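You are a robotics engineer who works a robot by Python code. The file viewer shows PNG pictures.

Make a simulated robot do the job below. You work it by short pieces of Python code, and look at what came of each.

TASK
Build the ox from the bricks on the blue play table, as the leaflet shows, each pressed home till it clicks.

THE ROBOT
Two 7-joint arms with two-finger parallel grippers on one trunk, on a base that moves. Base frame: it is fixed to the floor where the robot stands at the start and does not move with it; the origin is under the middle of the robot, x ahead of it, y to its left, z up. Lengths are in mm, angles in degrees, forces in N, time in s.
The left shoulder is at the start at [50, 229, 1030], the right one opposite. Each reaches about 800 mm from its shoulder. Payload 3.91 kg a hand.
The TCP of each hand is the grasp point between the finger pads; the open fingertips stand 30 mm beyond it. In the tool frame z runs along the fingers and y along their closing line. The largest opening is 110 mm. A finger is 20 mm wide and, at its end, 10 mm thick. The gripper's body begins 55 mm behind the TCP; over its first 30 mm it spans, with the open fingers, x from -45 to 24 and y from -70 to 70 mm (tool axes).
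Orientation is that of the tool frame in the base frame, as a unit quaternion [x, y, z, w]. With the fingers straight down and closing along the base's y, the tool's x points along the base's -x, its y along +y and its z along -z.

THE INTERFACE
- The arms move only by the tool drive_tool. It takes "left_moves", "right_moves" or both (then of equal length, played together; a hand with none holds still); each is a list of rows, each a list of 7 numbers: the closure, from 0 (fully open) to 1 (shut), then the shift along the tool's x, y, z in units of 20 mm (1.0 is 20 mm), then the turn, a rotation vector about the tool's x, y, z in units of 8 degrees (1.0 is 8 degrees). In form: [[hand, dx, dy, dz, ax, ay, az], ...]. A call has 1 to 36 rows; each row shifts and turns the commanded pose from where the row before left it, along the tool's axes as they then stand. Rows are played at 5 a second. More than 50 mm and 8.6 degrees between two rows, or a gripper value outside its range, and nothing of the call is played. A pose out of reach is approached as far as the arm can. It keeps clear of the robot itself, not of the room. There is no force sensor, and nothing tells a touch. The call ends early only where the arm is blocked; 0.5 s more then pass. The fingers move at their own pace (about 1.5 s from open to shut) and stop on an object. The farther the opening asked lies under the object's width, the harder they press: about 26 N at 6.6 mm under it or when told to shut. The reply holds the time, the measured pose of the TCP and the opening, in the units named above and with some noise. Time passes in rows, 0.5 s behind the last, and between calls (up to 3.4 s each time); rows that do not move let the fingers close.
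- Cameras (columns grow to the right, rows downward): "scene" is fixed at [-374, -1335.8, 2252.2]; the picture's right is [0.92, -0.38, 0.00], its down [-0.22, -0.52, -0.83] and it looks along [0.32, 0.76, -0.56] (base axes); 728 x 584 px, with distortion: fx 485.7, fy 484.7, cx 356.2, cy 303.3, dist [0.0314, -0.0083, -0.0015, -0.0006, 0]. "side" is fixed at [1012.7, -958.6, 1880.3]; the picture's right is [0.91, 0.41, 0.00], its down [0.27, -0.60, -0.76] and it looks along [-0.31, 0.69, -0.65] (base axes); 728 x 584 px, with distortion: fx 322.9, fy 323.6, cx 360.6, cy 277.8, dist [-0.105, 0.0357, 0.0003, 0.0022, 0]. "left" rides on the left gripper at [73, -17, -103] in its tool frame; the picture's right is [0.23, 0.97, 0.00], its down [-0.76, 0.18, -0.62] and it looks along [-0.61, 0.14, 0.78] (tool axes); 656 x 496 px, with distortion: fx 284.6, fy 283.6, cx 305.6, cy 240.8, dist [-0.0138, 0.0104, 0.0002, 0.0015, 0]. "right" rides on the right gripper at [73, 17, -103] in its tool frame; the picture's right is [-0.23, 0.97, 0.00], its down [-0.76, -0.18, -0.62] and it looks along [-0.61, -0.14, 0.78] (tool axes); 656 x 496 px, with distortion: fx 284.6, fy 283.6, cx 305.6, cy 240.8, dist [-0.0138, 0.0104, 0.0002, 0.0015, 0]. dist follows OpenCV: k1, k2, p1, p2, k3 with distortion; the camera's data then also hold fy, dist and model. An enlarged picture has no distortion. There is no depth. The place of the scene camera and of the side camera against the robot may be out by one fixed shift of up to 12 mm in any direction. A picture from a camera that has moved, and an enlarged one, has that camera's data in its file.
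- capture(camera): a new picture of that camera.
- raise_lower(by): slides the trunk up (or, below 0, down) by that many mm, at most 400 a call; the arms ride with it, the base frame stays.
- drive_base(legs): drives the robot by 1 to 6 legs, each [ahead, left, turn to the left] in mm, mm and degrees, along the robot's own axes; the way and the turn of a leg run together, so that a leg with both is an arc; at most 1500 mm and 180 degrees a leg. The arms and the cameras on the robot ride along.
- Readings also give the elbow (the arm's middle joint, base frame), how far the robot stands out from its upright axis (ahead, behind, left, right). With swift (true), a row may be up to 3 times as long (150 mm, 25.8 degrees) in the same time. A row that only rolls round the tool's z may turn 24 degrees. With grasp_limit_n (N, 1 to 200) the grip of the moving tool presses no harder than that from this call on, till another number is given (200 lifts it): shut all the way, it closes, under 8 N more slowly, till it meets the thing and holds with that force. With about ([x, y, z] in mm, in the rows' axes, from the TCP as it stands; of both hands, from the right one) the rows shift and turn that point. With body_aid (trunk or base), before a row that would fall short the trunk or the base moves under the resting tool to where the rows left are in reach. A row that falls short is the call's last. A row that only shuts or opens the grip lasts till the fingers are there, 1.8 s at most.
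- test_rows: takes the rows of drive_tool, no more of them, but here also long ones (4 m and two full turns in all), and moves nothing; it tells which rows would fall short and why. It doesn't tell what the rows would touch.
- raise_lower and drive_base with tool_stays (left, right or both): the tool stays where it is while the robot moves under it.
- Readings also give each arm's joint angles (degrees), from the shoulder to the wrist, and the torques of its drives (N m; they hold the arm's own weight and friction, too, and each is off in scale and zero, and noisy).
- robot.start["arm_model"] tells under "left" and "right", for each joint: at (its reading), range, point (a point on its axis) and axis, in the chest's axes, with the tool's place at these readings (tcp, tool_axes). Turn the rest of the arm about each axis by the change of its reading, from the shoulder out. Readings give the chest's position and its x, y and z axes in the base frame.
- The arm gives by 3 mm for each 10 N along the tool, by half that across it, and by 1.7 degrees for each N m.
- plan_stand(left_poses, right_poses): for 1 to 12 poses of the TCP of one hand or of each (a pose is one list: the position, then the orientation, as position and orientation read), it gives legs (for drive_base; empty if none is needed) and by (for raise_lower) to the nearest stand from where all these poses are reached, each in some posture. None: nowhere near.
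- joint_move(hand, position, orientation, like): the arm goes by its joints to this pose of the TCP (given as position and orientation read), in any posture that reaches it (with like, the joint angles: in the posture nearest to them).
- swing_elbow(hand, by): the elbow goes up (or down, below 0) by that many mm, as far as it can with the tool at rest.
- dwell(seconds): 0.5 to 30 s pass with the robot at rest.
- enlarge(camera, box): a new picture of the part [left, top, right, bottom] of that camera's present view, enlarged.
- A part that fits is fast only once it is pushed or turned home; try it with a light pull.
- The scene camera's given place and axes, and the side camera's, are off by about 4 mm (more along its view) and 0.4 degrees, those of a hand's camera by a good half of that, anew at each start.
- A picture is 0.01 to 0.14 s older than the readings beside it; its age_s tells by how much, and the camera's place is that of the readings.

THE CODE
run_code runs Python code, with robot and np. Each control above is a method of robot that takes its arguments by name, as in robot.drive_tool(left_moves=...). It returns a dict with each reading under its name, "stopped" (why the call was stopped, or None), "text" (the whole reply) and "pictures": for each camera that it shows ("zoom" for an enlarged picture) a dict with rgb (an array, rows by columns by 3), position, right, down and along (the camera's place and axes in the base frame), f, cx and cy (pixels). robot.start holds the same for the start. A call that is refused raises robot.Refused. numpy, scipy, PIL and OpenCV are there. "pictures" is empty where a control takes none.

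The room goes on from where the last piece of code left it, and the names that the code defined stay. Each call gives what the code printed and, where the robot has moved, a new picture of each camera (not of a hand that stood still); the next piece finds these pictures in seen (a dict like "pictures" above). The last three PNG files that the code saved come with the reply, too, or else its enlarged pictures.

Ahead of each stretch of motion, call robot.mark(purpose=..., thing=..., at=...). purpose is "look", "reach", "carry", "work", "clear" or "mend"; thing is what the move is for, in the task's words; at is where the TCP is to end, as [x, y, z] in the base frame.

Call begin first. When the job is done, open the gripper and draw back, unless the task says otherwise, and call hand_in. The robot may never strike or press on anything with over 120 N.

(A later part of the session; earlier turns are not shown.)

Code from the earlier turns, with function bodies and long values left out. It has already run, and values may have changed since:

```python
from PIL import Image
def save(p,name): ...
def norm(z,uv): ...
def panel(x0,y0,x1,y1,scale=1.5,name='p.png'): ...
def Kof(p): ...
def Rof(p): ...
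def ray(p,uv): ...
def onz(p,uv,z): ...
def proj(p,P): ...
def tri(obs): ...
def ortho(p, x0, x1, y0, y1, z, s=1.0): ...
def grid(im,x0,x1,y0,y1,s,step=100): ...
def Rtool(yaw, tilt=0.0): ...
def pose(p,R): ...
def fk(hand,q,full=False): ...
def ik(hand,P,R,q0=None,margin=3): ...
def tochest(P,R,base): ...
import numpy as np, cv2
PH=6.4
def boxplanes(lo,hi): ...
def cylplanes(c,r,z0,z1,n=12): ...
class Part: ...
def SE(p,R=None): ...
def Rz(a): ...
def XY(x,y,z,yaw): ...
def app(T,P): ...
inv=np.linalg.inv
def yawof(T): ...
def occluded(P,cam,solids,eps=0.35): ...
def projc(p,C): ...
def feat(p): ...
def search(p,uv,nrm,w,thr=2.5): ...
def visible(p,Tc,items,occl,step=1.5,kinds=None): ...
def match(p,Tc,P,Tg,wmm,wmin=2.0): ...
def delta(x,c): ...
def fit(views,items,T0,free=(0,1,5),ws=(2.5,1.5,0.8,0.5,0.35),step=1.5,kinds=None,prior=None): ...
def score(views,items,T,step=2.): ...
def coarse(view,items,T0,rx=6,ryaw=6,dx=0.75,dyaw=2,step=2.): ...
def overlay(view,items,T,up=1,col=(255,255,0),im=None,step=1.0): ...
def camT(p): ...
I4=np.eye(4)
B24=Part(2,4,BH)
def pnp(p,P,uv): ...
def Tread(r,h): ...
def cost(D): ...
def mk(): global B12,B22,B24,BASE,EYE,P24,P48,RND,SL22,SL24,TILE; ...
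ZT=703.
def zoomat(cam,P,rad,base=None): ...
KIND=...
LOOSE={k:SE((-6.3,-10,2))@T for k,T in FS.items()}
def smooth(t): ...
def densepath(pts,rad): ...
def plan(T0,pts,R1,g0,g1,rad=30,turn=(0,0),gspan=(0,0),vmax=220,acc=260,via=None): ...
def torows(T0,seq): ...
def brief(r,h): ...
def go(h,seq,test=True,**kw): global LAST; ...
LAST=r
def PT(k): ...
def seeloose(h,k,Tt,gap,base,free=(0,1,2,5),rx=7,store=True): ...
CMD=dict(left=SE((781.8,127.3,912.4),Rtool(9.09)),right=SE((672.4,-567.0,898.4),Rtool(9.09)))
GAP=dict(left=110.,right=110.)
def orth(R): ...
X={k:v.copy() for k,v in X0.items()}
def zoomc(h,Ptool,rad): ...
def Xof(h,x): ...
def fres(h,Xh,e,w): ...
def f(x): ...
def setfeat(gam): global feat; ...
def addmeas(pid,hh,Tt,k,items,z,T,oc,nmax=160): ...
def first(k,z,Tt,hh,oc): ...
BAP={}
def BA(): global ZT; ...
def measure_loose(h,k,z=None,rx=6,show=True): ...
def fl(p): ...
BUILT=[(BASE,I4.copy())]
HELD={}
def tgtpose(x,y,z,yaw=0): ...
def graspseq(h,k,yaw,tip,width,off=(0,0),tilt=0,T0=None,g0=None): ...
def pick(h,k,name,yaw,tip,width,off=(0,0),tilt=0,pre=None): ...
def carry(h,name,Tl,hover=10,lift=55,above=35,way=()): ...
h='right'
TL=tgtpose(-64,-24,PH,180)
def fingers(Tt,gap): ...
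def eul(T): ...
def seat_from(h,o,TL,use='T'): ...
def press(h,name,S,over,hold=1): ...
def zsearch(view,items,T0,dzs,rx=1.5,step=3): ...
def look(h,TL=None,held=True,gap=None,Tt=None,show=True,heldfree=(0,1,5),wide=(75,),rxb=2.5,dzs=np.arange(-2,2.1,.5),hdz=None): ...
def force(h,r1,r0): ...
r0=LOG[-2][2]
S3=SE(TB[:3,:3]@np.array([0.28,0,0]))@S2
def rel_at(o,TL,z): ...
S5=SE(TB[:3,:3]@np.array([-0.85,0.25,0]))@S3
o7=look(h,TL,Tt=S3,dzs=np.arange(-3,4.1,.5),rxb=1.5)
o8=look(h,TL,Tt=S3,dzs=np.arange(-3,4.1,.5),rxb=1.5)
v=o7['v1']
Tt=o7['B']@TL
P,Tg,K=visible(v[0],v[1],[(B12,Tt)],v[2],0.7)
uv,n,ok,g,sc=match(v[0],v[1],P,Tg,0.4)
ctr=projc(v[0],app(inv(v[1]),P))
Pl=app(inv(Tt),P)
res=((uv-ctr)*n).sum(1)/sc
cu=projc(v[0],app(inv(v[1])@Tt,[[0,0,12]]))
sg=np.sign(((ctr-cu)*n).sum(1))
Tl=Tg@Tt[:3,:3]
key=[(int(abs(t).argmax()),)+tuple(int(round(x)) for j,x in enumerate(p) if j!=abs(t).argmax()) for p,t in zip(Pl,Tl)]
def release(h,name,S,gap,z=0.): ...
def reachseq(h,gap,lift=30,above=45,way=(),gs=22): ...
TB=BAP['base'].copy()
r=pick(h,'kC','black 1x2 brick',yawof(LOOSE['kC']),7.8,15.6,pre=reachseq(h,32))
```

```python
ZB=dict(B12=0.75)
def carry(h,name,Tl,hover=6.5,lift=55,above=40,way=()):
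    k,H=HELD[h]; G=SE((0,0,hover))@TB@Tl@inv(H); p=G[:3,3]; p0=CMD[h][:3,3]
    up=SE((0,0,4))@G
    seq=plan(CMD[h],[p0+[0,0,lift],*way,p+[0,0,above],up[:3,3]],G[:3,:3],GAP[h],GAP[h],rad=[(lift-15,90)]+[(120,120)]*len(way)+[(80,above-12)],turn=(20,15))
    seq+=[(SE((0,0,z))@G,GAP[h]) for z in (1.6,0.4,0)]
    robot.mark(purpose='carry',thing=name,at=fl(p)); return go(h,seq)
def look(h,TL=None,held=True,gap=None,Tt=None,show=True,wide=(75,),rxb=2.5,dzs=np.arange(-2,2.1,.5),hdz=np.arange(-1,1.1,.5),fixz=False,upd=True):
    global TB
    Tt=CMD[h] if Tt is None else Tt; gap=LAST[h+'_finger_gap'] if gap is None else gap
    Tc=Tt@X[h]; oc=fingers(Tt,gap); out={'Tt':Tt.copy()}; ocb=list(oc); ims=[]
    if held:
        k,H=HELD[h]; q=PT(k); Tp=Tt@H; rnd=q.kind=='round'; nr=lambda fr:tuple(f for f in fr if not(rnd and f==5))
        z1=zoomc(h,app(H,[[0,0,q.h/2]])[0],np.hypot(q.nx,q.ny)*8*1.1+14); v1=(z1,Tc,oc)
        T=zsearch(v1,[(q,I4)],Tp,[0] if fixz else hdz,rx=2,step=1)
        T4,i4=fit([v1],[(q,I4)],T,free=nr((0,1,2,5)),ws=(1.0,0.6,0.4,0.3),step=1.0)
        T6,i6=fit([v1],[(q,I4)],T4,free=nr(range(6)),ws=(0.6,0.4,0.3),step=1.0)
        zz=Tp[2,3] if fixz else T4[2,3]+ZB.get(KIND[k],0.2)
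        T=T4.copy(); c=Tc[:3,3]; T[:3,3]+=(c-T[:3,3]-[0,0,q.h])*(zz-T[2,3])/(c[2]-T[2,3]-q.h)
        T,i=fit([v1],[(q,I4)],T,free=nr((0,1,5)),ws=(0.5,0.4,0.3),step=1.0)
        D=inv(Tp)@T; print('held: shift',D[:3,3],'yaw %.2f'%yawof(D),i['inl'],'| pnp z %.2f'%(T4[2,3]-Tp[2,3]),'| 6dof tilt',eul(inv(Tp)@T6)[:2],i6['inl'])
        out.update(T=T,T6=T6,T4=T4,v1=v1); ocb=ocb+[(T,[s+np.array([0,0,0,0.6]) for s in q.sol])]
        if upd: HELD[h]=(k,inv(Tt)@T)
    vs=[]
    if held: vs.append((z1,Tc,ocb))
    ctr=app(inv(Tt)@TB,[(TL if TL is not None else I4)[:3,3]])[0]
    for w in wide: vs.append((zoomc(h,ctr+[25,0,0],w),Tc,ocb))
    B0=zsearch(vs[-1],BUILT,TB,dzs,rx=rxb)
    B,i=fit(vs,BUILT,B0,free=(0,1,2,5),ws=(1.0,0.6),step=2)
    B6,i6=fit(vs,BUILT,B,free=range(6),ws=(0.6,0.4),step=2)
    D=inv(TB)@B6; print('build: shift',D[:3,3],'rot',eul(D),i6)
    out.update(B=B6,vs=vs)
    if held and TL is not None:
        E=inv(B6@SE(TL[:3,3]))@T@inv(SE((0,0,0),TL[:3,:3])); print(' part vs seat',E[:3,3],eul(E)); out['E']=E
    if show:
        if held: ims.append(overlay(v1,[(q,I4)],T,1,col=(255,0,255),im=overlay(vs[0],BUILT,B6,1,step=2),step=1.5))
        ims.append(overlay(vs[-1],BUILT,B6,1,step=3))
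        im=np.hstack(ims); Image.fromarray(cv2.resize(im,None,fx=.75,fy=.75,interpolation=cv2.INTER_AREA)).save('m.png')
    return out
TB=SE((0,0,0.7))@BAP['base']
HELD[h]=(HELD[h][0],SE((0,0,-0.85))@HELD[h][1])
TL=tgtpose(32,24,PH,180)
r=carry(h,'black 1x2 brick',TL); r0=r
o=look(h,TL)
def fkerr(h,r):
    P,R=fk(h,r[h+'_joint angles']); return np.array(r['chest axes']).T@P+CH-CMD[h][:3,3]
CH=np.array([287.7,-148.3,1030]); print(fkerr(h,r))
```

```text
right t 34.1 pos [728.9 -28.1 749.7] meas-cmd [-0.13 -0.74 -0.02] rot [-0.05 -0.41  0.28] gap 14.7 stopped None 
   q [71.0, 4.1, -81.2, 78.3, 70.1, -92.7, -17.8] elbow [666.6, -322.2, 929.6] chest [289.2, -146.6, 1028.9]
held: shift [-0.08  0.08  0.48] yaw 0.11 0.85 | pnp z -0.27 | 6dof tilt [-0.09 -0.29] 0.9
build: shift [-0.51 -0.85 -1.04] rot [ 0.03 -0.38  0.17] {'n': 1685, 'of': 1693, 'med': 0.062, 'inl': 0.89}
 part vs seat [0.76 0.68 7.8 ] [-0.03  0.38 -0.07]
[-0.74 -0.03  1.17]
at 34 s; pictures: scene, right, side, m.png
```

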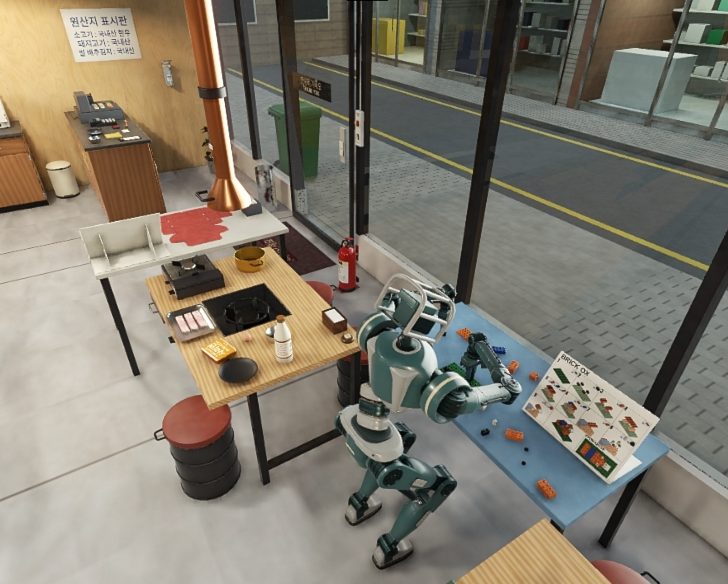

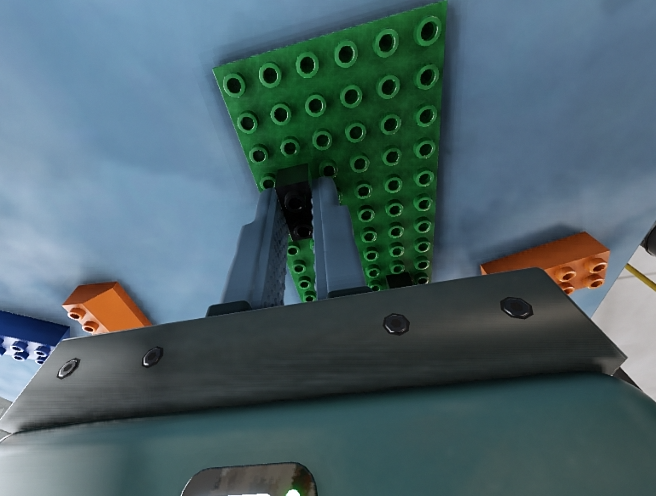

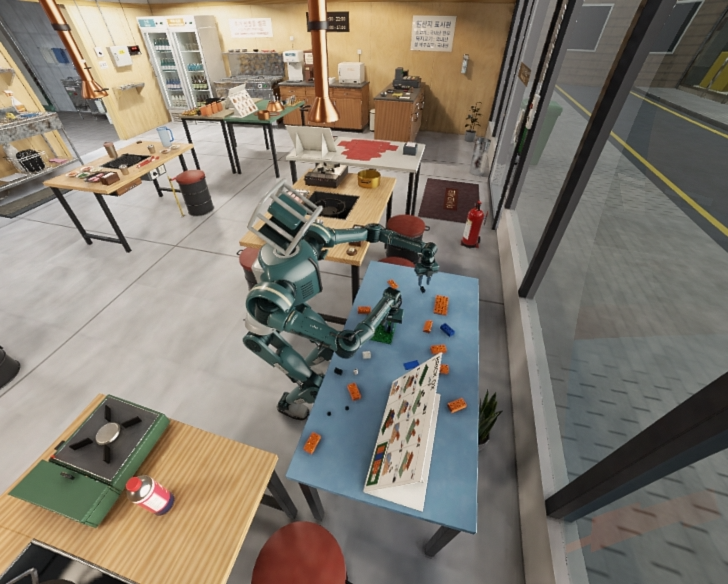

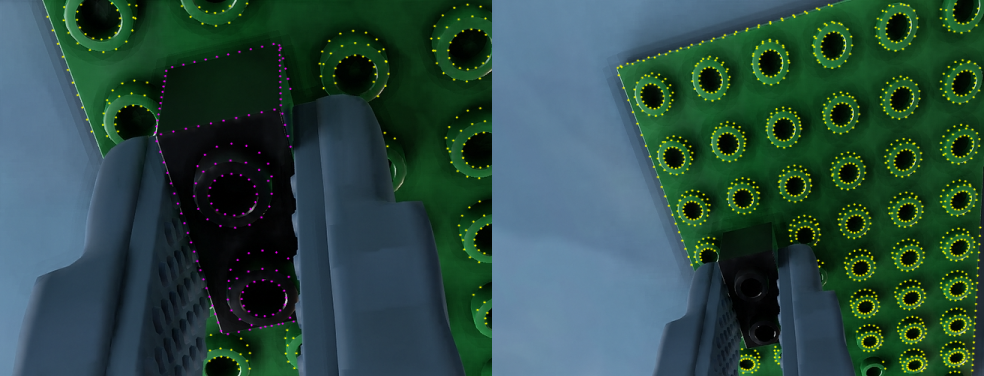

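```python
def touch(h,name,o,TL,zt=2.7,bias=(0,0),tilt=False):
    """correct and lower to a light touch; returns the tool pose for the part at home"""
    global TB
    Tt=CMD[h]; H=HELD[h][1]; B=o['B']; E=o['E']; rnd=PT(HELD[h][0]).kind=='round'
    R=Rz(0 if rnd else -eul(E)[2])@Tt[:3,:3]
    pos=(Tt@H)[:3,3]-B[:3,:3]@(E[:3,3]-np.r_[bias,0]); pos[:2]=((Tt@H)[:3,3]-Rz(yawof(B))@np.r_[E[:2,3]-bias,0])[:2]
    S=SE(pos-R@H[:3,3],R); z0=E[2,3]
    zs=[z0-(z0-5.0)*.35,5.2,4.4,3.5,zt] if z0>5.8 else [z0-.1,4.4,3.5,zt]
    robot.mark(purpose='carry',thing=name,at=fl(S[:3,3]+[0,0,zt]))
    go(h,[(SE((0,0,z))@S,GAP[h]) for z in zs],test=False); TB=B
    return S
S=touch(h,'black 1x2 brick',o,TL); print(fkerr(h,LAST),force(h,LAST,r0))
o=look(h,TL,fixz=True)
```

```text
right t 35.2 pos [728.2 -26.9 748.2] meas-cmd [-0.03 -0.18  3.58] rot [-0.24 -0.1  -0.06] gap 14.7 stopped None 
   q [70.8, 3.7, -81.6, 77.7, 70.0, -92.7, -18.3] elbow [664.4, -322.0, 930.2] chest [288.9, -146.8, 1029.0]
[-0.73 -0.14  2.57] [ 0.04 -0.52 -3.63]
held: shift [0.01 0.02 0.  ] yaw 0.01 0.88 | pnp z -0.77 | 6dof tilt [-0.01 -0.25] 0.91
build: shift [-0.11  1.22 -1.51] rot [ 0.2   0.41 -0.45] {'n': 1709, 'of': 1719, 'med': 0.061, 'inl': 0.86}
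 part vs seat [-0.18 -0.95  4.35] [-0.23 -0.03  0.47]
at 35 s; pictures: scene, right, side, m.png
```

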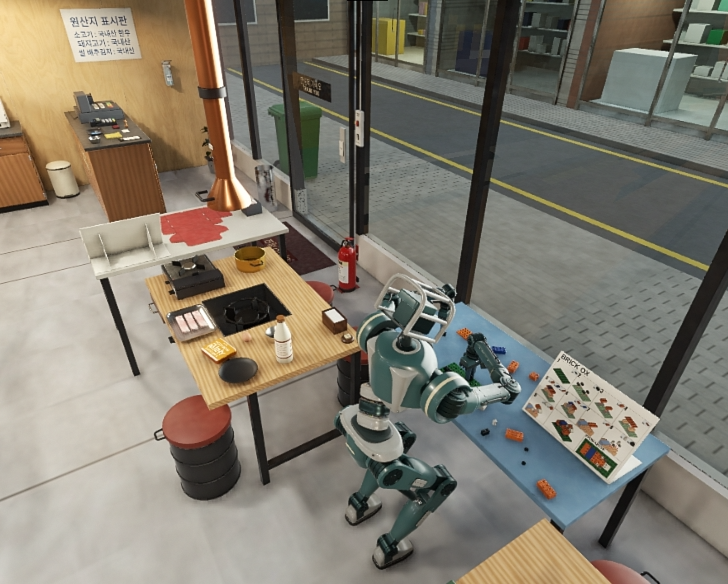

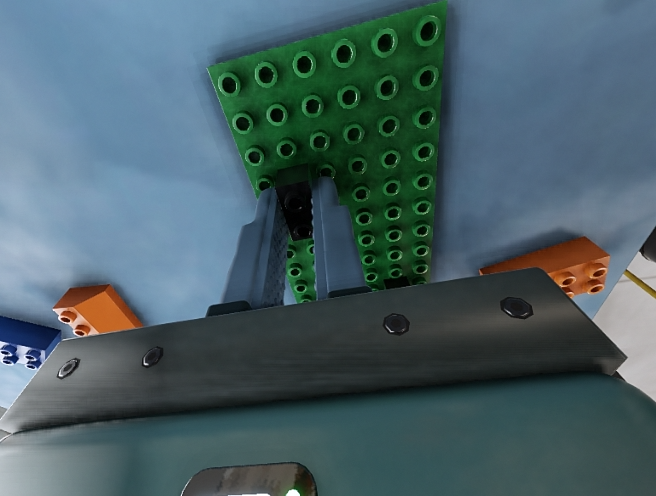

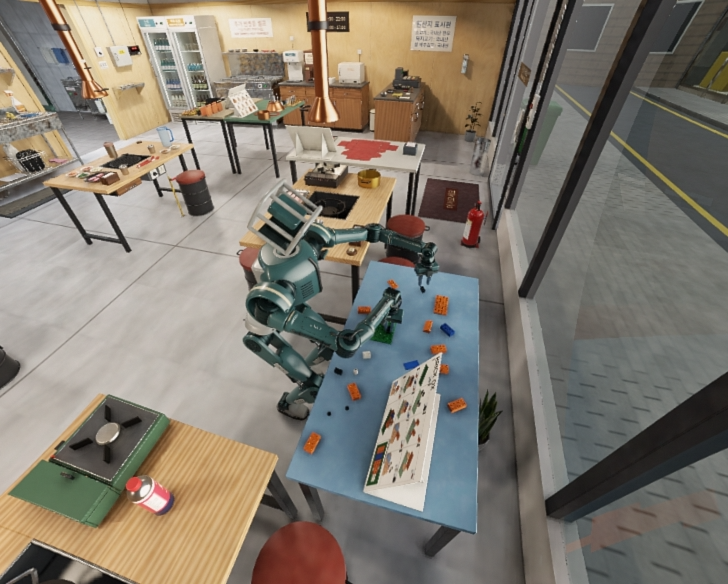

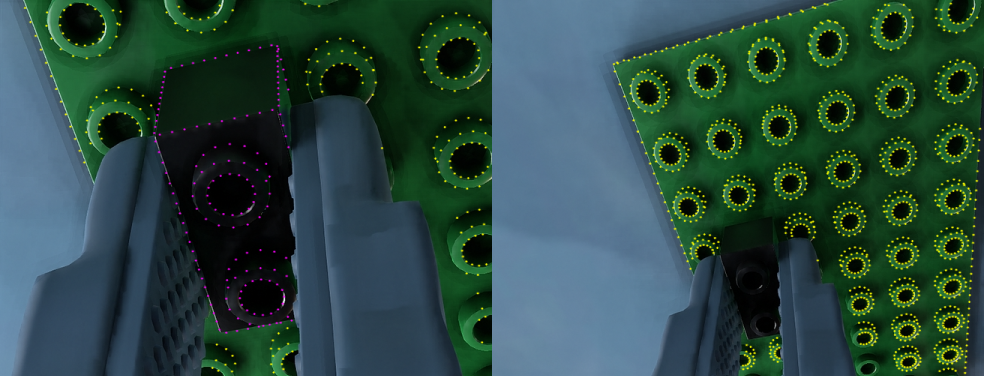

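```python
def slide(h,name,o,S,gain=1.1,zt=2.7,ontop=True):
    E=o['E'].copy(); d=E[:2,3].copy()
    if ontop:  # it stands on the stud tops: take the depth error out along the line of sight
        c=app(inv(o['B']),o['v1'][1][:3,3][None])[0]-app(inv(o['B']),o['T'][:3,3][None])[0]-[0,0,PT(HELD[h][0]).h]
        d=d+c[:2]/c[2]*(4.2-E[2,3])
    rnd=PT(HELD[h][0]).kind=='round'; ctr=(S@HELD[h][1])[:3,3]
    S=delta(np.r_[-Rz(yawof(o['B']))@np.r_[d*gain,0],0,0,0 if rnd else -eul(E)[2]],ctr)@S
    robot.mark(purpose='work',thing=name,at=fl(S[:3,3]+[0,0,zt])); print('slide',-d*gain)
    go(h,[(SE((0,0,zt))@S,GAP[h])]*2,test=False); return S
S=slide(h,'black 1x2 brick',o,S)
o=look(h,TL,fixz=True,show=False)
```

```text
slide [0.31 1.02]
right t 35.7 pos [728.9 -26.9 745. ] meas-cmd [-0.39 -0.03  0.38] rot [-0.16 -0.01 -0.12] gap 14.7 stopped None 
   q [70.7, 3.7, -81.5, 77.6, 69.9, -92.6, -18.0] elbow [662.3, -318.8, 929.3] chest [289.0, -146.6, 1028.8]
held: shift [0.02 0.02 0.  ] yaw 0.05 0.83 | pnp z -0.82 | 6dof tilt [-0.02 -0.16] 0.89
build: shift [ 0.01  1.48 -0.31] rot [ 0.23  0.37 -0.52] {'n': 1708, 'of': 1714, 'med': 0.061, 'inl': 0.89}
 part vs seat [-0.03 -0.17  3.13] [-0.26  0.    0.12]
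at 36 s; pictures: scene, side, 168_zoom.png, 169_zoom.png
```

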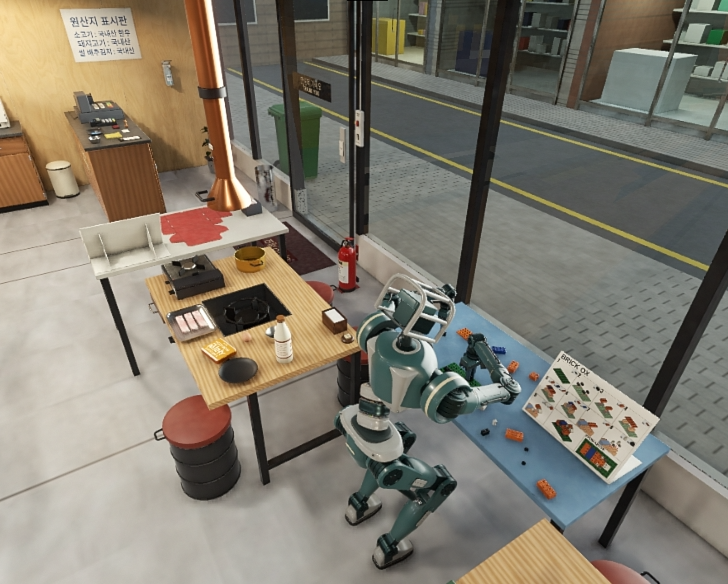

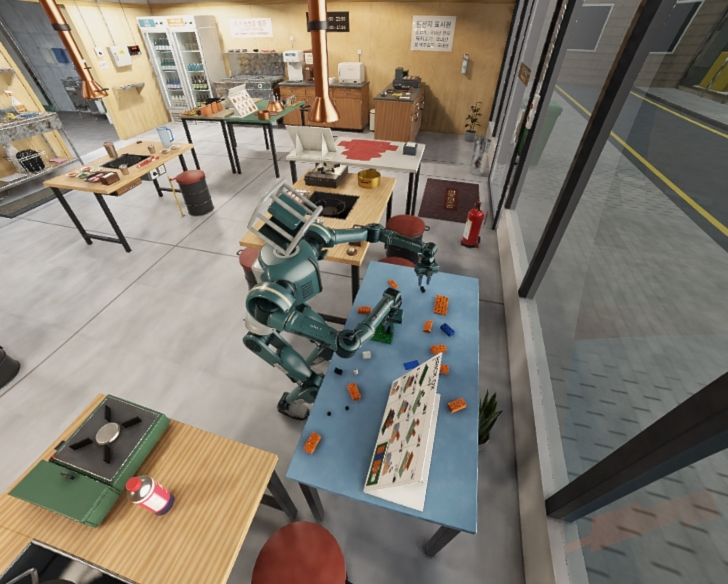

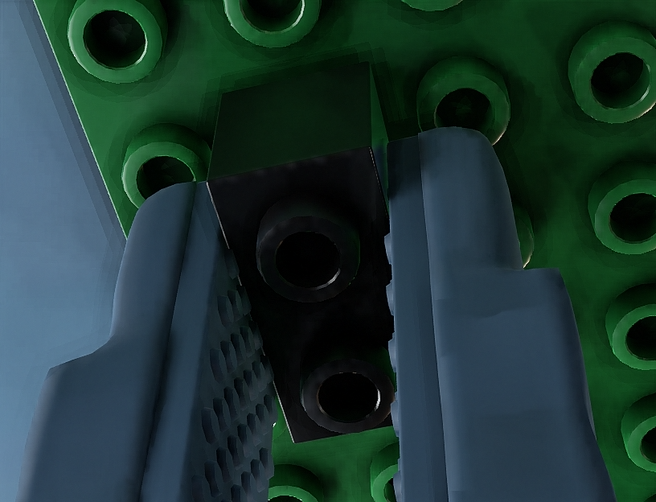

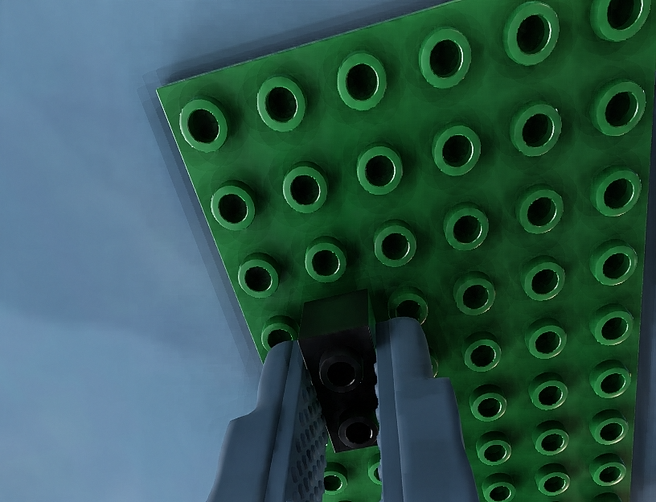

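```python
def presspull(h,name,S,over=7.5,z0=2.7,pull=1.6):
    robot.mark(purpose='work',thing=name,at=fl(S[:3,3]))
    n=int(np.ceil((z0+over)/2.8)); zs=list(np.linspace(z0,-over,n+1)[1:])+[-over]
    r=go(h,[(SE((0,0,z))@S,GAP[h]) for z in zs],test=False); print('force',force(h,r,r0))
    if pull is not None:
        zs=list(np.linspace(-over,-1,int(np.ceil(over/5))+1)[1:])+[pull]
        go(h,[(SE((0,0,z))@S,GAP[h]) for z in zs],test=False)
presspull(h,'black 1x2 brick',S)
o=look(h,TL,fixz=True,dzs=np.arange(-2,3.1,.5))
```

```text
right t 36.8 pos [728.6 -27.7 742.7] meas-cmd [-0.69 -0.83  8.28] rot [-0.16 -0.01 -0.12] gap 14.7 stopped None 
   q [70.3, 3.6, -81.7, 77.1, 69.5, -92.3, -18.3] elbow [665.2, -318.5, 929.5] chest [287.5, -148.3, 1028.9]
force [  0.58   2.21 -15.71]
right t 37.6 pos [728.6 -27.7 742.8] meas-cmd [-0.69 -0.83 -0.72] rot [-0.16 -0.01 -0.12] gap 14.7 stopped None 
   q [70.4, 3.7, -81.6, 77.5, 69.5, -92.4, -18.1] elbow [663.5, -317.5, 926.4] chest [288.6, -148.6, 1027.9]
held: shift [ 0.02 -0.07  0.  ] yaw -0.26 0.85 | pnp z -0.84 | 6dof tilt [ 0.04 -0.16] 0.91
build: shift [-0.01  1.49  1.6 ] rot [ 0.14  0.38 -0.53] {'n': 1665, 'of': 1670, 'med': 0.062, 'inl': 0.88}
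 part vs seat [-0.03 -0.13  0.15] [-0.17 -0.   -0.13]
at 38 s; pictures: scene, side, m.png
```

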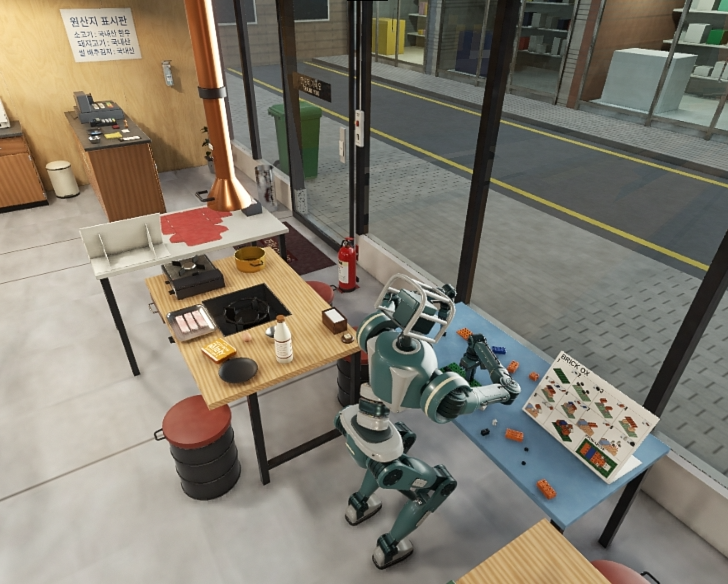

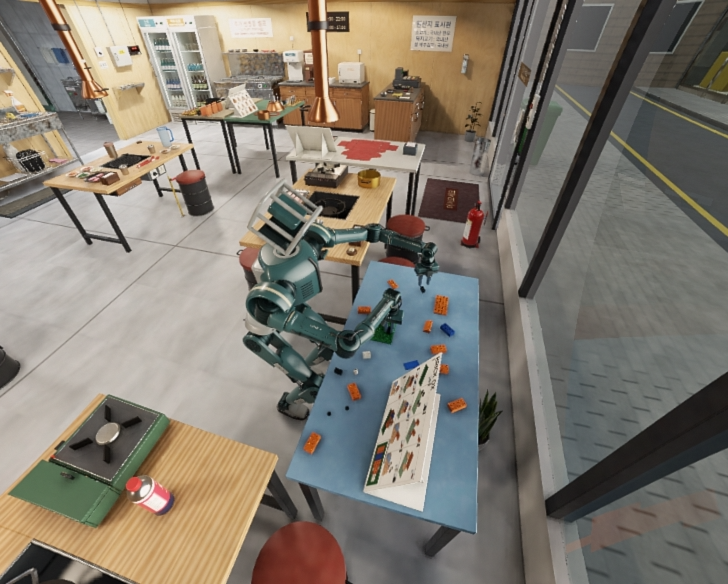

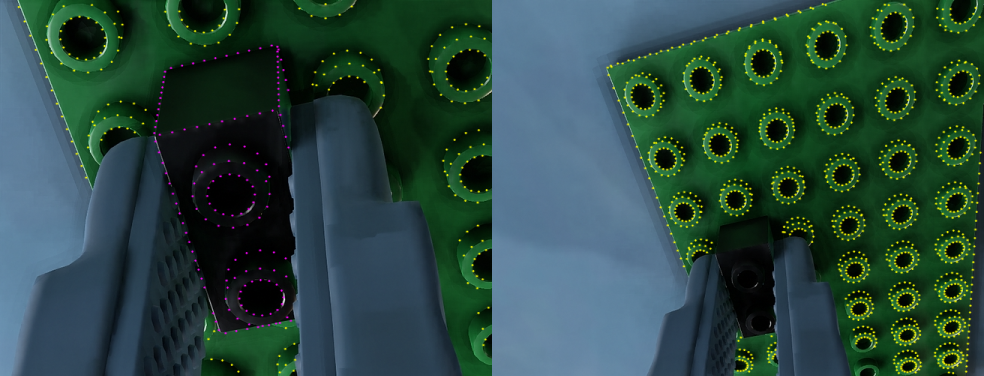

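```python
def done(h,name,S,gap,TL,z=0.6):
    global TB
    release(h,name,S,gap,z=z); BUILT.append((PT(HELD[h][0]),TL.copy())); del HELD[h]
def flat(B,z):
    return XY(B[0,3],B[1,3],z,yawof(B))
TB=flat(o['B'],ZT-0.2); print(TB[:3,3],yawof(TB))
done(h,'black 1x2 brick',S,24,TL)
r=pick(h,'kB','black 1x2 brick',yawof(LOOSE['kB']),7.8,15.6,pre=reachseq(h,32))
assert 12<r['right_finger_gap']<17
HELD[h]=(HELD[h][0],SE((0,0,-0.85))@HELD[h][1])
TL=tgtpose(32,-24,PH,180)
r=carry(h,'black 1x2 brick',TL); r0=r
o=look(h,TL,show=False)
LAST=robot.dwell(seconds=0.8); brief(LAST,h)
o=look(h,TL,fixz=True)
```

```text
[700.69   0.93 698.97] -80.99142238671755
right t 38.3 pos [728.6 -27.9 742.8] meas-cmd [-0.69 -1.03  0.28] rot [-0.16 -0.01 -0.12] gap 23.3 stopped None 
   q [70.4, 3.8, -81.6, 77.5, 69.5, -92.4, -18.1] elbow [663.8, -319.9, 925.6] chest [288.6, -148.6, 1028.2]
right t 43.0 pos [ 613.  -312.8  736.8] meas-cmd [-0.72 -0.25 -0.17] rot [-0.23  0.11 -0.07] gap 14.7 stopped None 
   q [53.1, 62.0, -74.6, 135.8, 65.9, -89.5, 80.1] elbow [546.2, -607.7, 936.6] chest [287.7, -148.7, 1030.7]
right t 47.3 pos [681.9 -34.5 747.6] meas-cmd [-0.09 -0.07 -1.22] rot [ 0.03 -0.32  0.09] gap 14.7 stopped None 
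   q [70.9, 6.5, -84.9, 89.3, 71.0, -92.3, -8.3] elbow [665.9, -334.0, 934.2] chest [288.2, -148.6, 1031.4]
held: shift [-0.02  0.13 -0.27] yaw 0.20 0.8 | pnp z -1.02 | 6dof tilt [-0.26 -0.32] 0.9
build: shift [ 0.36 -0.85  0.85] rot [-0.1  -0.2   0.28] {'n': 1391, 'of': 1402, 'med': 0.074, 'inl': 0.8}
 part vs seat [-0.41  0.55  5.22] [ 0.11  0.2  -0.09]
right t 48.1 pos [681.7 -34.3 747.7] meas-cmd [-0.29  0.13 -1.12] rot [ 0.03 -0.32  0.09] gap 14.7 stopped None 
   q [70.9, 6.5, -84.9, 89.3, 71.0, -92.3, -8.3] elbow [665.9, -334.0, 934.2] chest [288.1, -148.6, 1031.4]
held: shift [ 0.04 -0.    0.  ] yaw 0.02 0.83 | pnp z -0.76 | 6dof tilt [-0.22 -0.26] 0.91
build: shift [ 0.51 -0.69  1.34] rot [-0.07 -0.2   0.27] {'n': 1380, 'of': 1394, 'med': 0.075, 'inl': 0.79}
 part vs seat [-0.6   0.41  4.76] [ 0.07  0.2  -0.05]
at 48 s; pictures: scene, right, side, m.png
```

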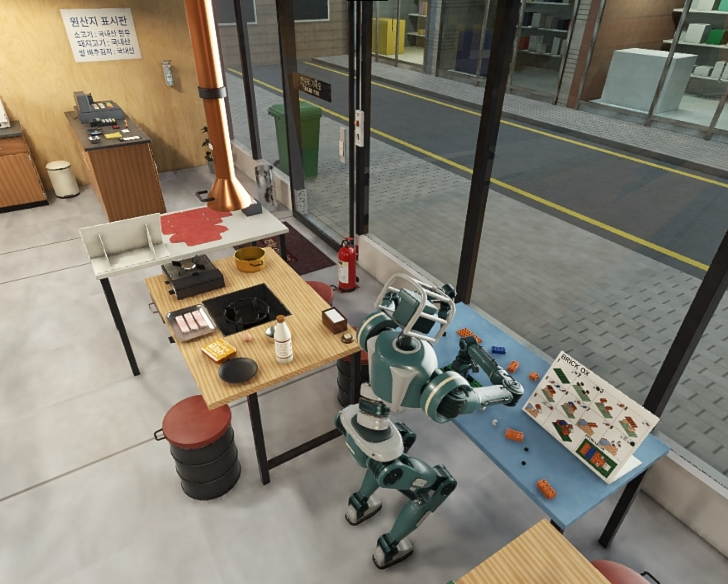

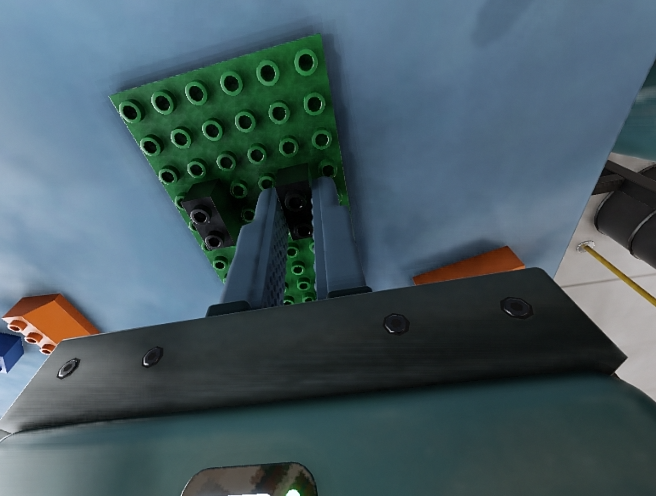

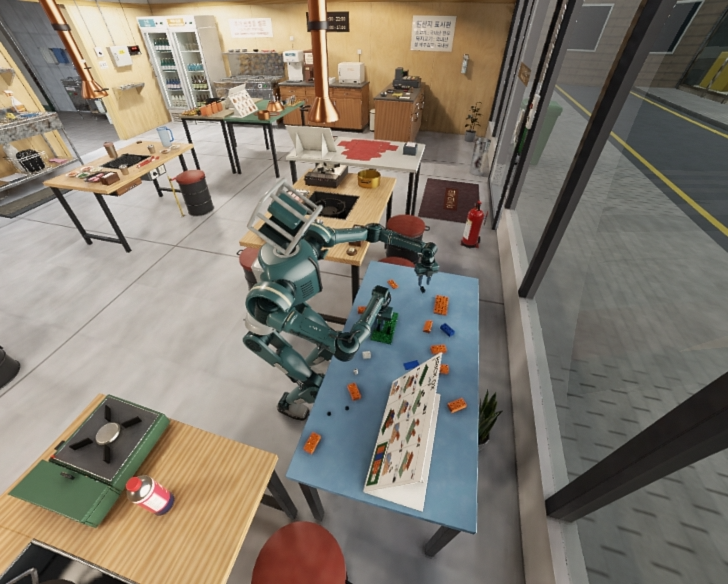

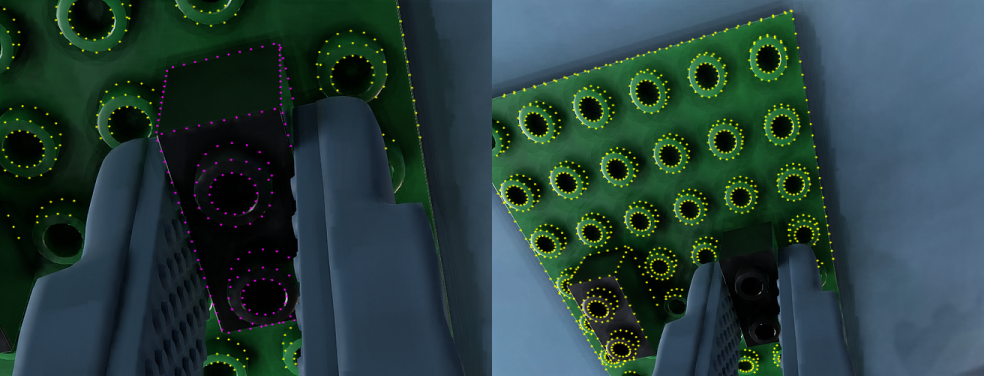

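```python
def touch(h,name,o,TL,zt=2.5,bias=(0,0)):
    global TB
    Tt=CMD[h]; H=HELD[h][1]; B=o['B']; E=o['E']; rnd=PT(HELD[h][0]).kind=='round'
    R=Rz(0 if rnd else -eul(E)[2])@Tt[:3,:3]
    pos=(Tt@H)[:3,3]-Rz(yawof(B))@(E[:3,3]-np.r_[bias,0])
    S=SE(pos-R@H[:3,3],R); z0=E[2,3]
    zs=[z0-(z0-5.0)*.35,5.2,4.4,3.5,zt,zt] if z0>5.8 else [z0,4.3,3.4,zt,zt]
    robot.mark(purpose='carry',thing=name,at=fl(S[:3,3]+[0,0,zt]))
    go(h,[(SE((0,0,z))@S,GAP[h]) for z in zs],test=False); TB=B
    return S
S=touch(h,'black 1x2 brick',o,TL)
o=look(h,TL,fixz=True)
```

```text
right t 49.2 pos [680.8 -36.  747.1] meas-cmd [-0.89 -0.92  0.54] rot [ 0.03 -0.32  0.14] gap 14.7 stopped None 
   q [70.8, 6.7, -84.9, 89.5, 70.9, -92.2, -8.3] elbow [666.2, -334.4, 933.5] chest [288.1, -148.6, 1031.4]
held: shift [0.01 0.   0.  ] yaw 0.02 0.83 | pnp z -0.73 | 6dof tilt [-0.22 -0.28] 0.93
build: shift [-0.02  0.12 -1.21] rot [-0.07 -0.    0.14] {'n': 1373, 'of': 1381, 'med': 0.077, 'inl': 0.8}
 part vs seat [-0.05 -0.21  3.68] [ 0.14  0.2  -0.12]
at 49 s; pictures: scene, side, m.png
```

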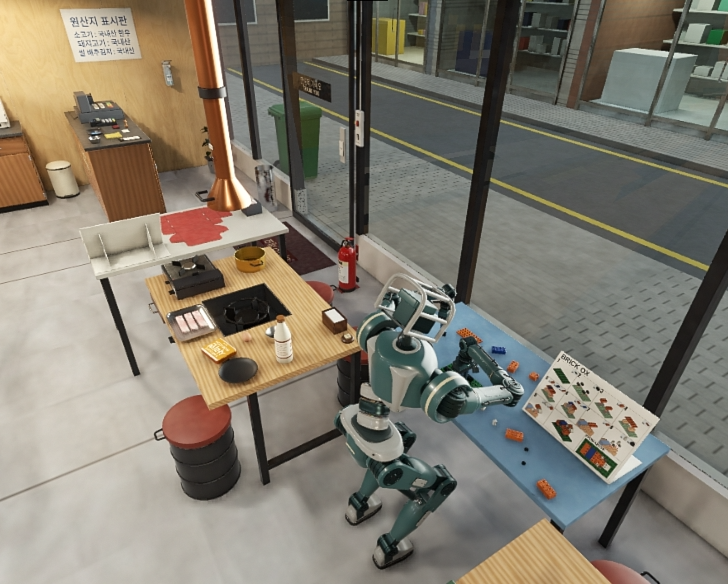

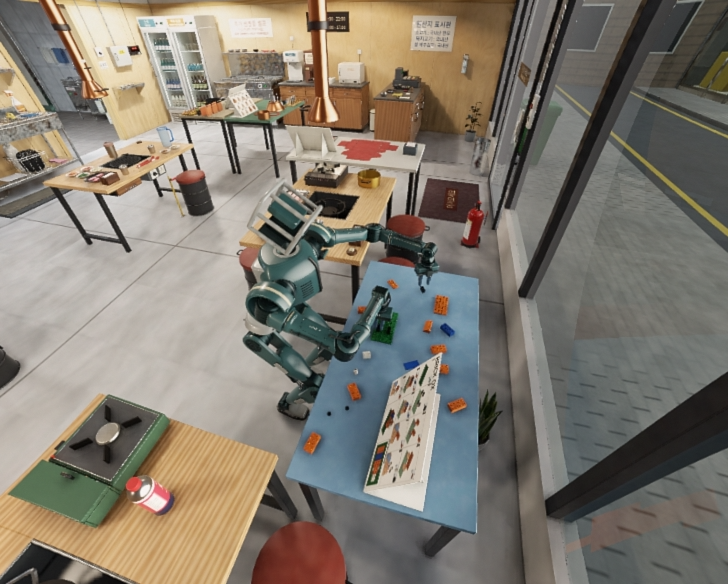

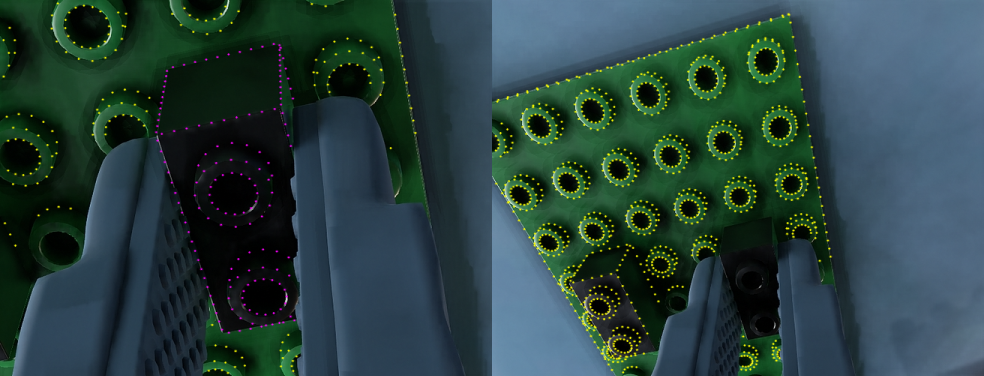

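```python
presspull(h,'black 1x2 brick',S,over=8,z0=2.5,pull=2.2)
o=look(h,TL,fixz=True,dzs=np.arange(-2,3.1,.5))
```

```text
right t 50.3 pos [681.8 -34.8 743.9] meas-cmd [0.11 0.28 7.84] rot [ 0.19 -0.31  0.14] gap 14.7 stopped None 
   q [71.5, 6.6, -86.2, 89.1, 71.6, -91.1, -8.2] elbow [668.1, -338.0, 934.8] chest [288.3, -149.5, 1030.6]
force [  1.     2.46 -14.56]
right t 51.4 pos [681.3 -35.  745.8] meas-cmd [-0.39  0.08 -0.46] rot [ 0.01 -0.16  0.14] gap 14.7 stopped None 
   q [71.8, 6.7, -85.9, 89.5, 71.9, -91.5, -8.0] elbow [669.0, -334.1, 933.3] chest [287.8, -147.6, 1029.3]
held: shift [ 0.03 -0.1   0.  ] yaw -0.33 0.86 | pnp z -0.73 | 6dof tilt [-0.11 -0.18] 0.93
build: shift [0.01 0.16 2.18] rot [-0.1   0.02  0.05] {'n': 1317, 'of': 1331, 'med': 0.075, 'inl': 0.8}
 part vs seat [-0.09 -0.1  -0.01] [ 0.17  0.18 -0.36]
at 51 s; pictures: scene, side, m.png
```

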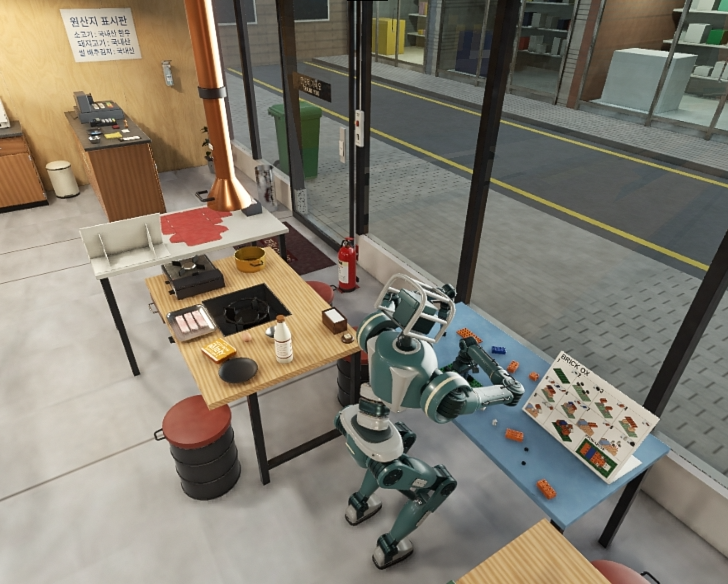

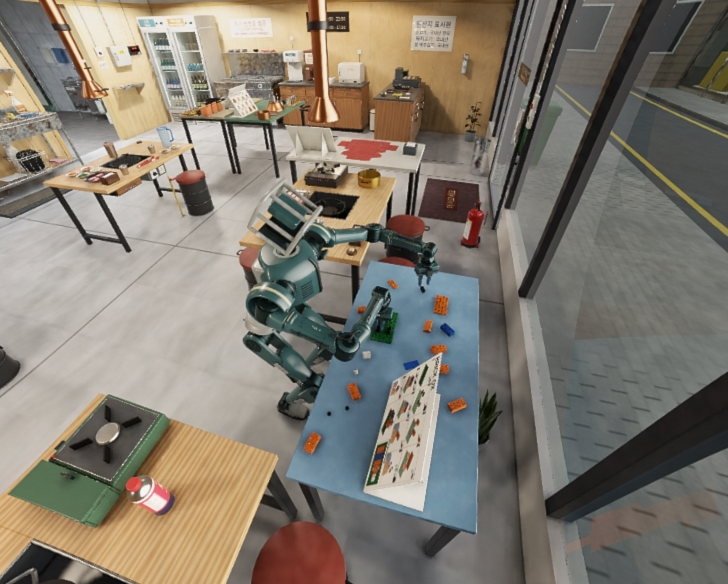

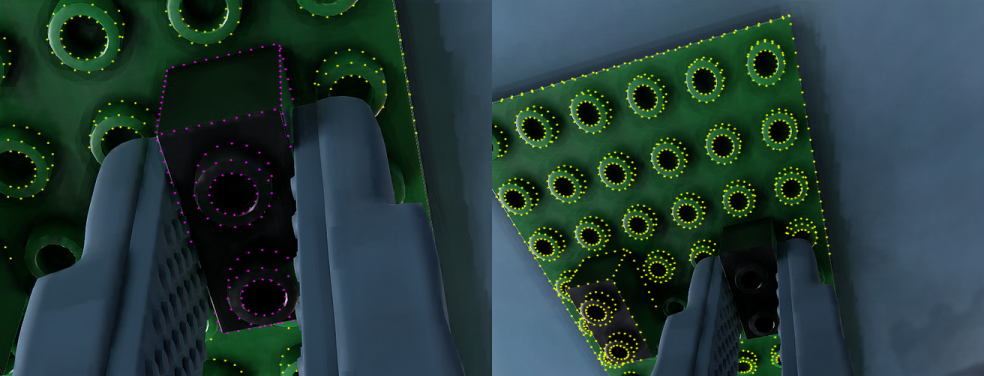

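```python
def carry(h,name,Tl,hover=6.2,lift=55,above=40,way=()):
    k,H=HELD[h]; G=SE((0,0,hover))@TB@Tl@inv(H); p=G[:3,3]; p0=CMD[h][:3,3]
    up=SE((0,0,4))@G
    seq=plan(CMD[h],[p0+[0,0,lift],*way,p+[0,0,above],up[:3,3]],G[:3,:3],GAP[h],GAP[h],rad=[(lift-15,90)]+[(120,120)]*len(way)+[(80,above-12)],turn=(20,15))
    seq+=[(SE((0,0,z))@G,GAP[h]) for z in (1.5,0.3,0,0)]
    robot.mark(purpose='carry',thing=name,at=fl(p)); return go(h,seq)
TB=flat(o['B'],ZT+0.3); print(TB[:3,3],yawof(TB))
done(h,'black 1x2 brick',S,24,TL,z=0)
r=pick(h,'O3','orange 2x4 brick',yawof(LOOSE['O3']),5,63.6,pre=reachseq(h,82,gs=30))
assert 60<r['right_finger_gap']<65
h='left'
r=pick(h,'kA','black 1x2 brick',yawof(LOOSE['kA']),7.8,15.6)
assert 12<r['left_finger_gap']<17
TL=tgtpose(-64,24,PH,0)
r=carry(h,'black 1x2 brick',TL); r0=r
o=look(h,TL)
```

```text
[700.24   0.34 699.47] -80.67302739091195
right t 52.0 pos [681.  -35.4 743.5] meas-cmd [-0.69 -0.32 -0.56] rot [ 0.01 -0.16  0.14] gap 23.7 stopped None 
   q [71.5, 6.7, -86.1, 89.3, 71.7, -91.3, -8.1] elbow [666.1, -334.1, 934.1] chest [287.7, -147.6, 1029.4]
right t 57.1 pos [ 661.3 -613.   733.4] meas-cmd [-0.6   0.12 -0.77] rot [ 0.23 -0.   -0.05] gap 62.9 stopped None 
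   q [57.2, 99.7, -81.9, 107.2, 87.7, -65.3, 17.9] elbow [396.7, -674.1, 1052.3] chest [287.8, -147.6, 1029.5]
left t 58.9 pos [793.4 311.3 737.5] meas-cmd [ 0.81 -1.13  0.53] rot [ 0.1  -0.05 -0.08] gap 15.0 stopped None 
   q [71.1, 43.5, -74.3, 58.9, 77.2, -85.1, -47.3] elbow [492.3, 319.4, 957.0] chest [287.8, -147.6, 1029.5]
left t 62.0 pos [715.1  65.5 750.5] meas-cmd [ 1.55 -1.88  0.63] rot [ 0.1  -0.24 -0.17] gap 15.0 stopped None 
   q [69.3, 36.9, -79.4, 99.9, 73.7, -90.6, -28.3] elbow [516.3, 289.9, 942.7] chest [288.1, -148.5, 1030.6]
held: shift [ 1.21 -0.04  0.43] yaw -0.18 0.73 | pnp z -0.32 | 6dof tilt [-0.31 -1.1 ] 0.84
build: shift [-0.84 -0.86 -0.7 ] rot [ 0.01  0.29 -0.06] {'n': 1299, 'of': 1309, 'med': 0.065, 'inl': 0.84}
 part vs seat [1.95 0.76 7.02] [-0.01 -0.29 -0.12]
at 62 s; pictures: scene, right, left, side, m.png
```

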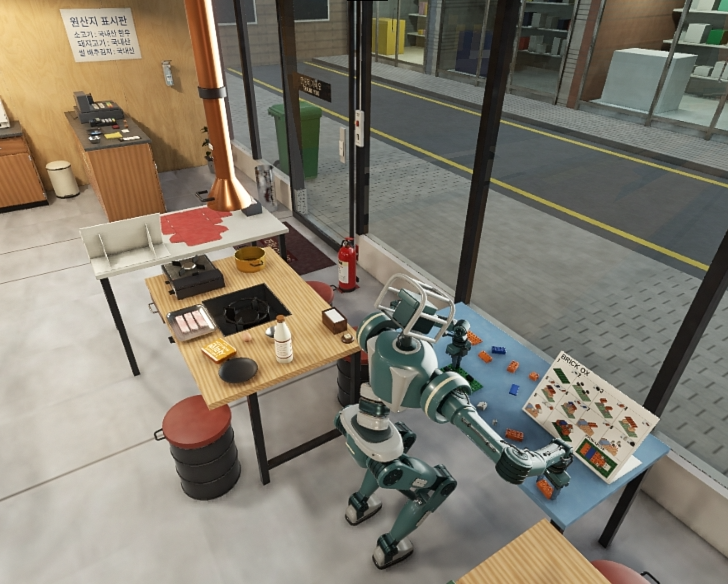

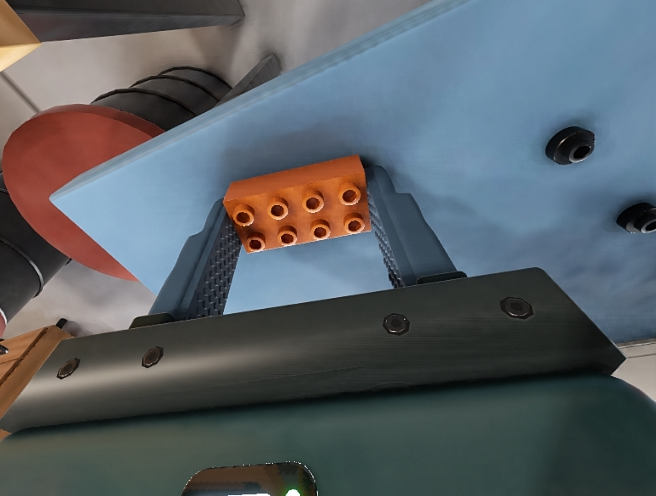

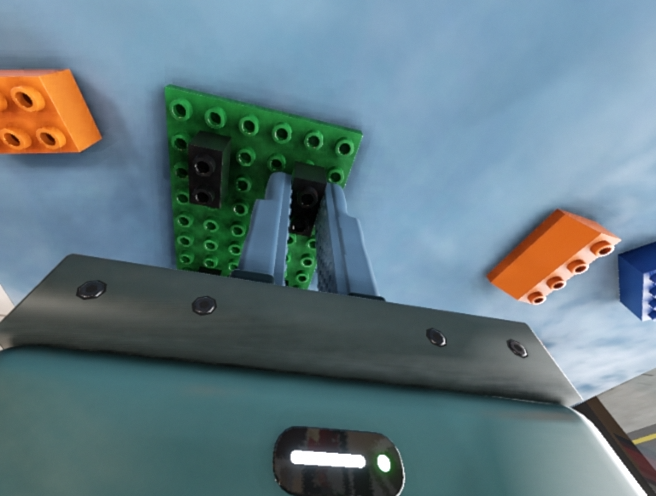

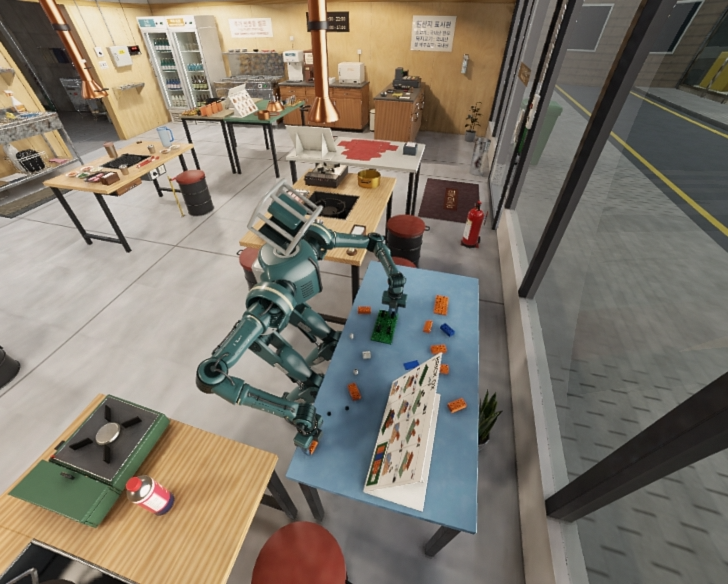

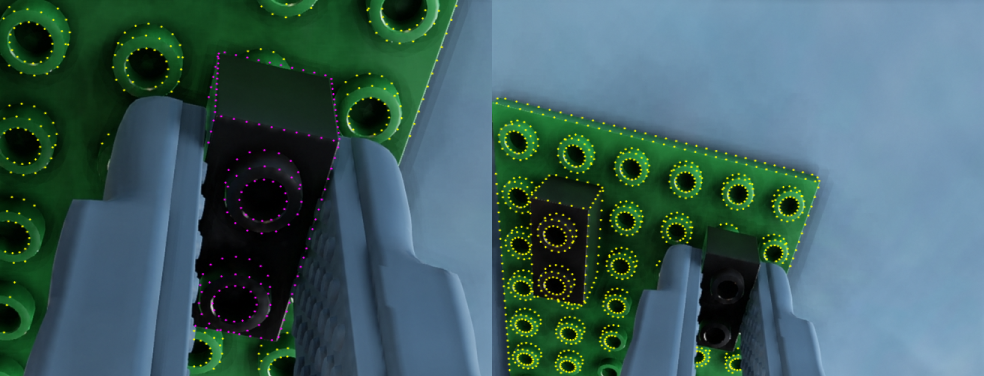

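```python
v=(zoomc(h,app(inv(CMD[h])@o['B'],[[-64,-24,16]])[0],32),CMD[h]@X[h],fingers(CMD[h],15)); T0=o['B']@XY(-64,-24,PH,0)
for fr in ((0,1,2,5),range(6)):
    T,i=fit([v],[(B12,I4)],T0,free=fr,ws=(0.8,0.6,0.4,0.3),step=1); print('seated leg reads',(inv(T0)@T)[:3,3],eul(inv(T0)@T),i)
S=touch(h,'black 1x2 brick',o,TL)
o=look(h,TL,fixz=True)
```

```text
seated leg reads [ 0.75 -0.37 -1.15] [-0.   0.   0.1] {'n': 257, 'of': 258, 'med': 0.066, 'inl': 0.94}
seated leg reads [ 0.57 -0.34 -1.01] [-0.07  0.4   0.01] {'n': 256, 'of': 257, 'med': 0.055, 'inl': 0.93}
left t 63.3 pos [713.1  68.4 746.3] meas-cmd [ 0.62 -0.79  0.94] rot [ 0.1  -0.24 -0.04] gap 15.0 stopped None 
   q [68.9, 37.3, -79.5, 100.0, 73.3, -90.1, -28.5] elbow [513.8, 294.0, 941.7] chest [288.0, -148.6, 1030.6]
held: shift [ 0.06 -0.1   0.  ] yaw -0.35 0.65 | pnp z -0.78 | 6dof tilt [-0.38 -1.03] 0.82
build: shift [ 0.22  0.09 -0.84] rot [ 0.01 -0.01  0.14] {'n': 1246, 'of': 1257, 'med': 0.067, 'inl': 0.84}
 part vs seat [-0.07 -0.05  3.34] [-0.02 -0.28 -0.48]
at 63 s; pictures: scene, left, side, m.png
```

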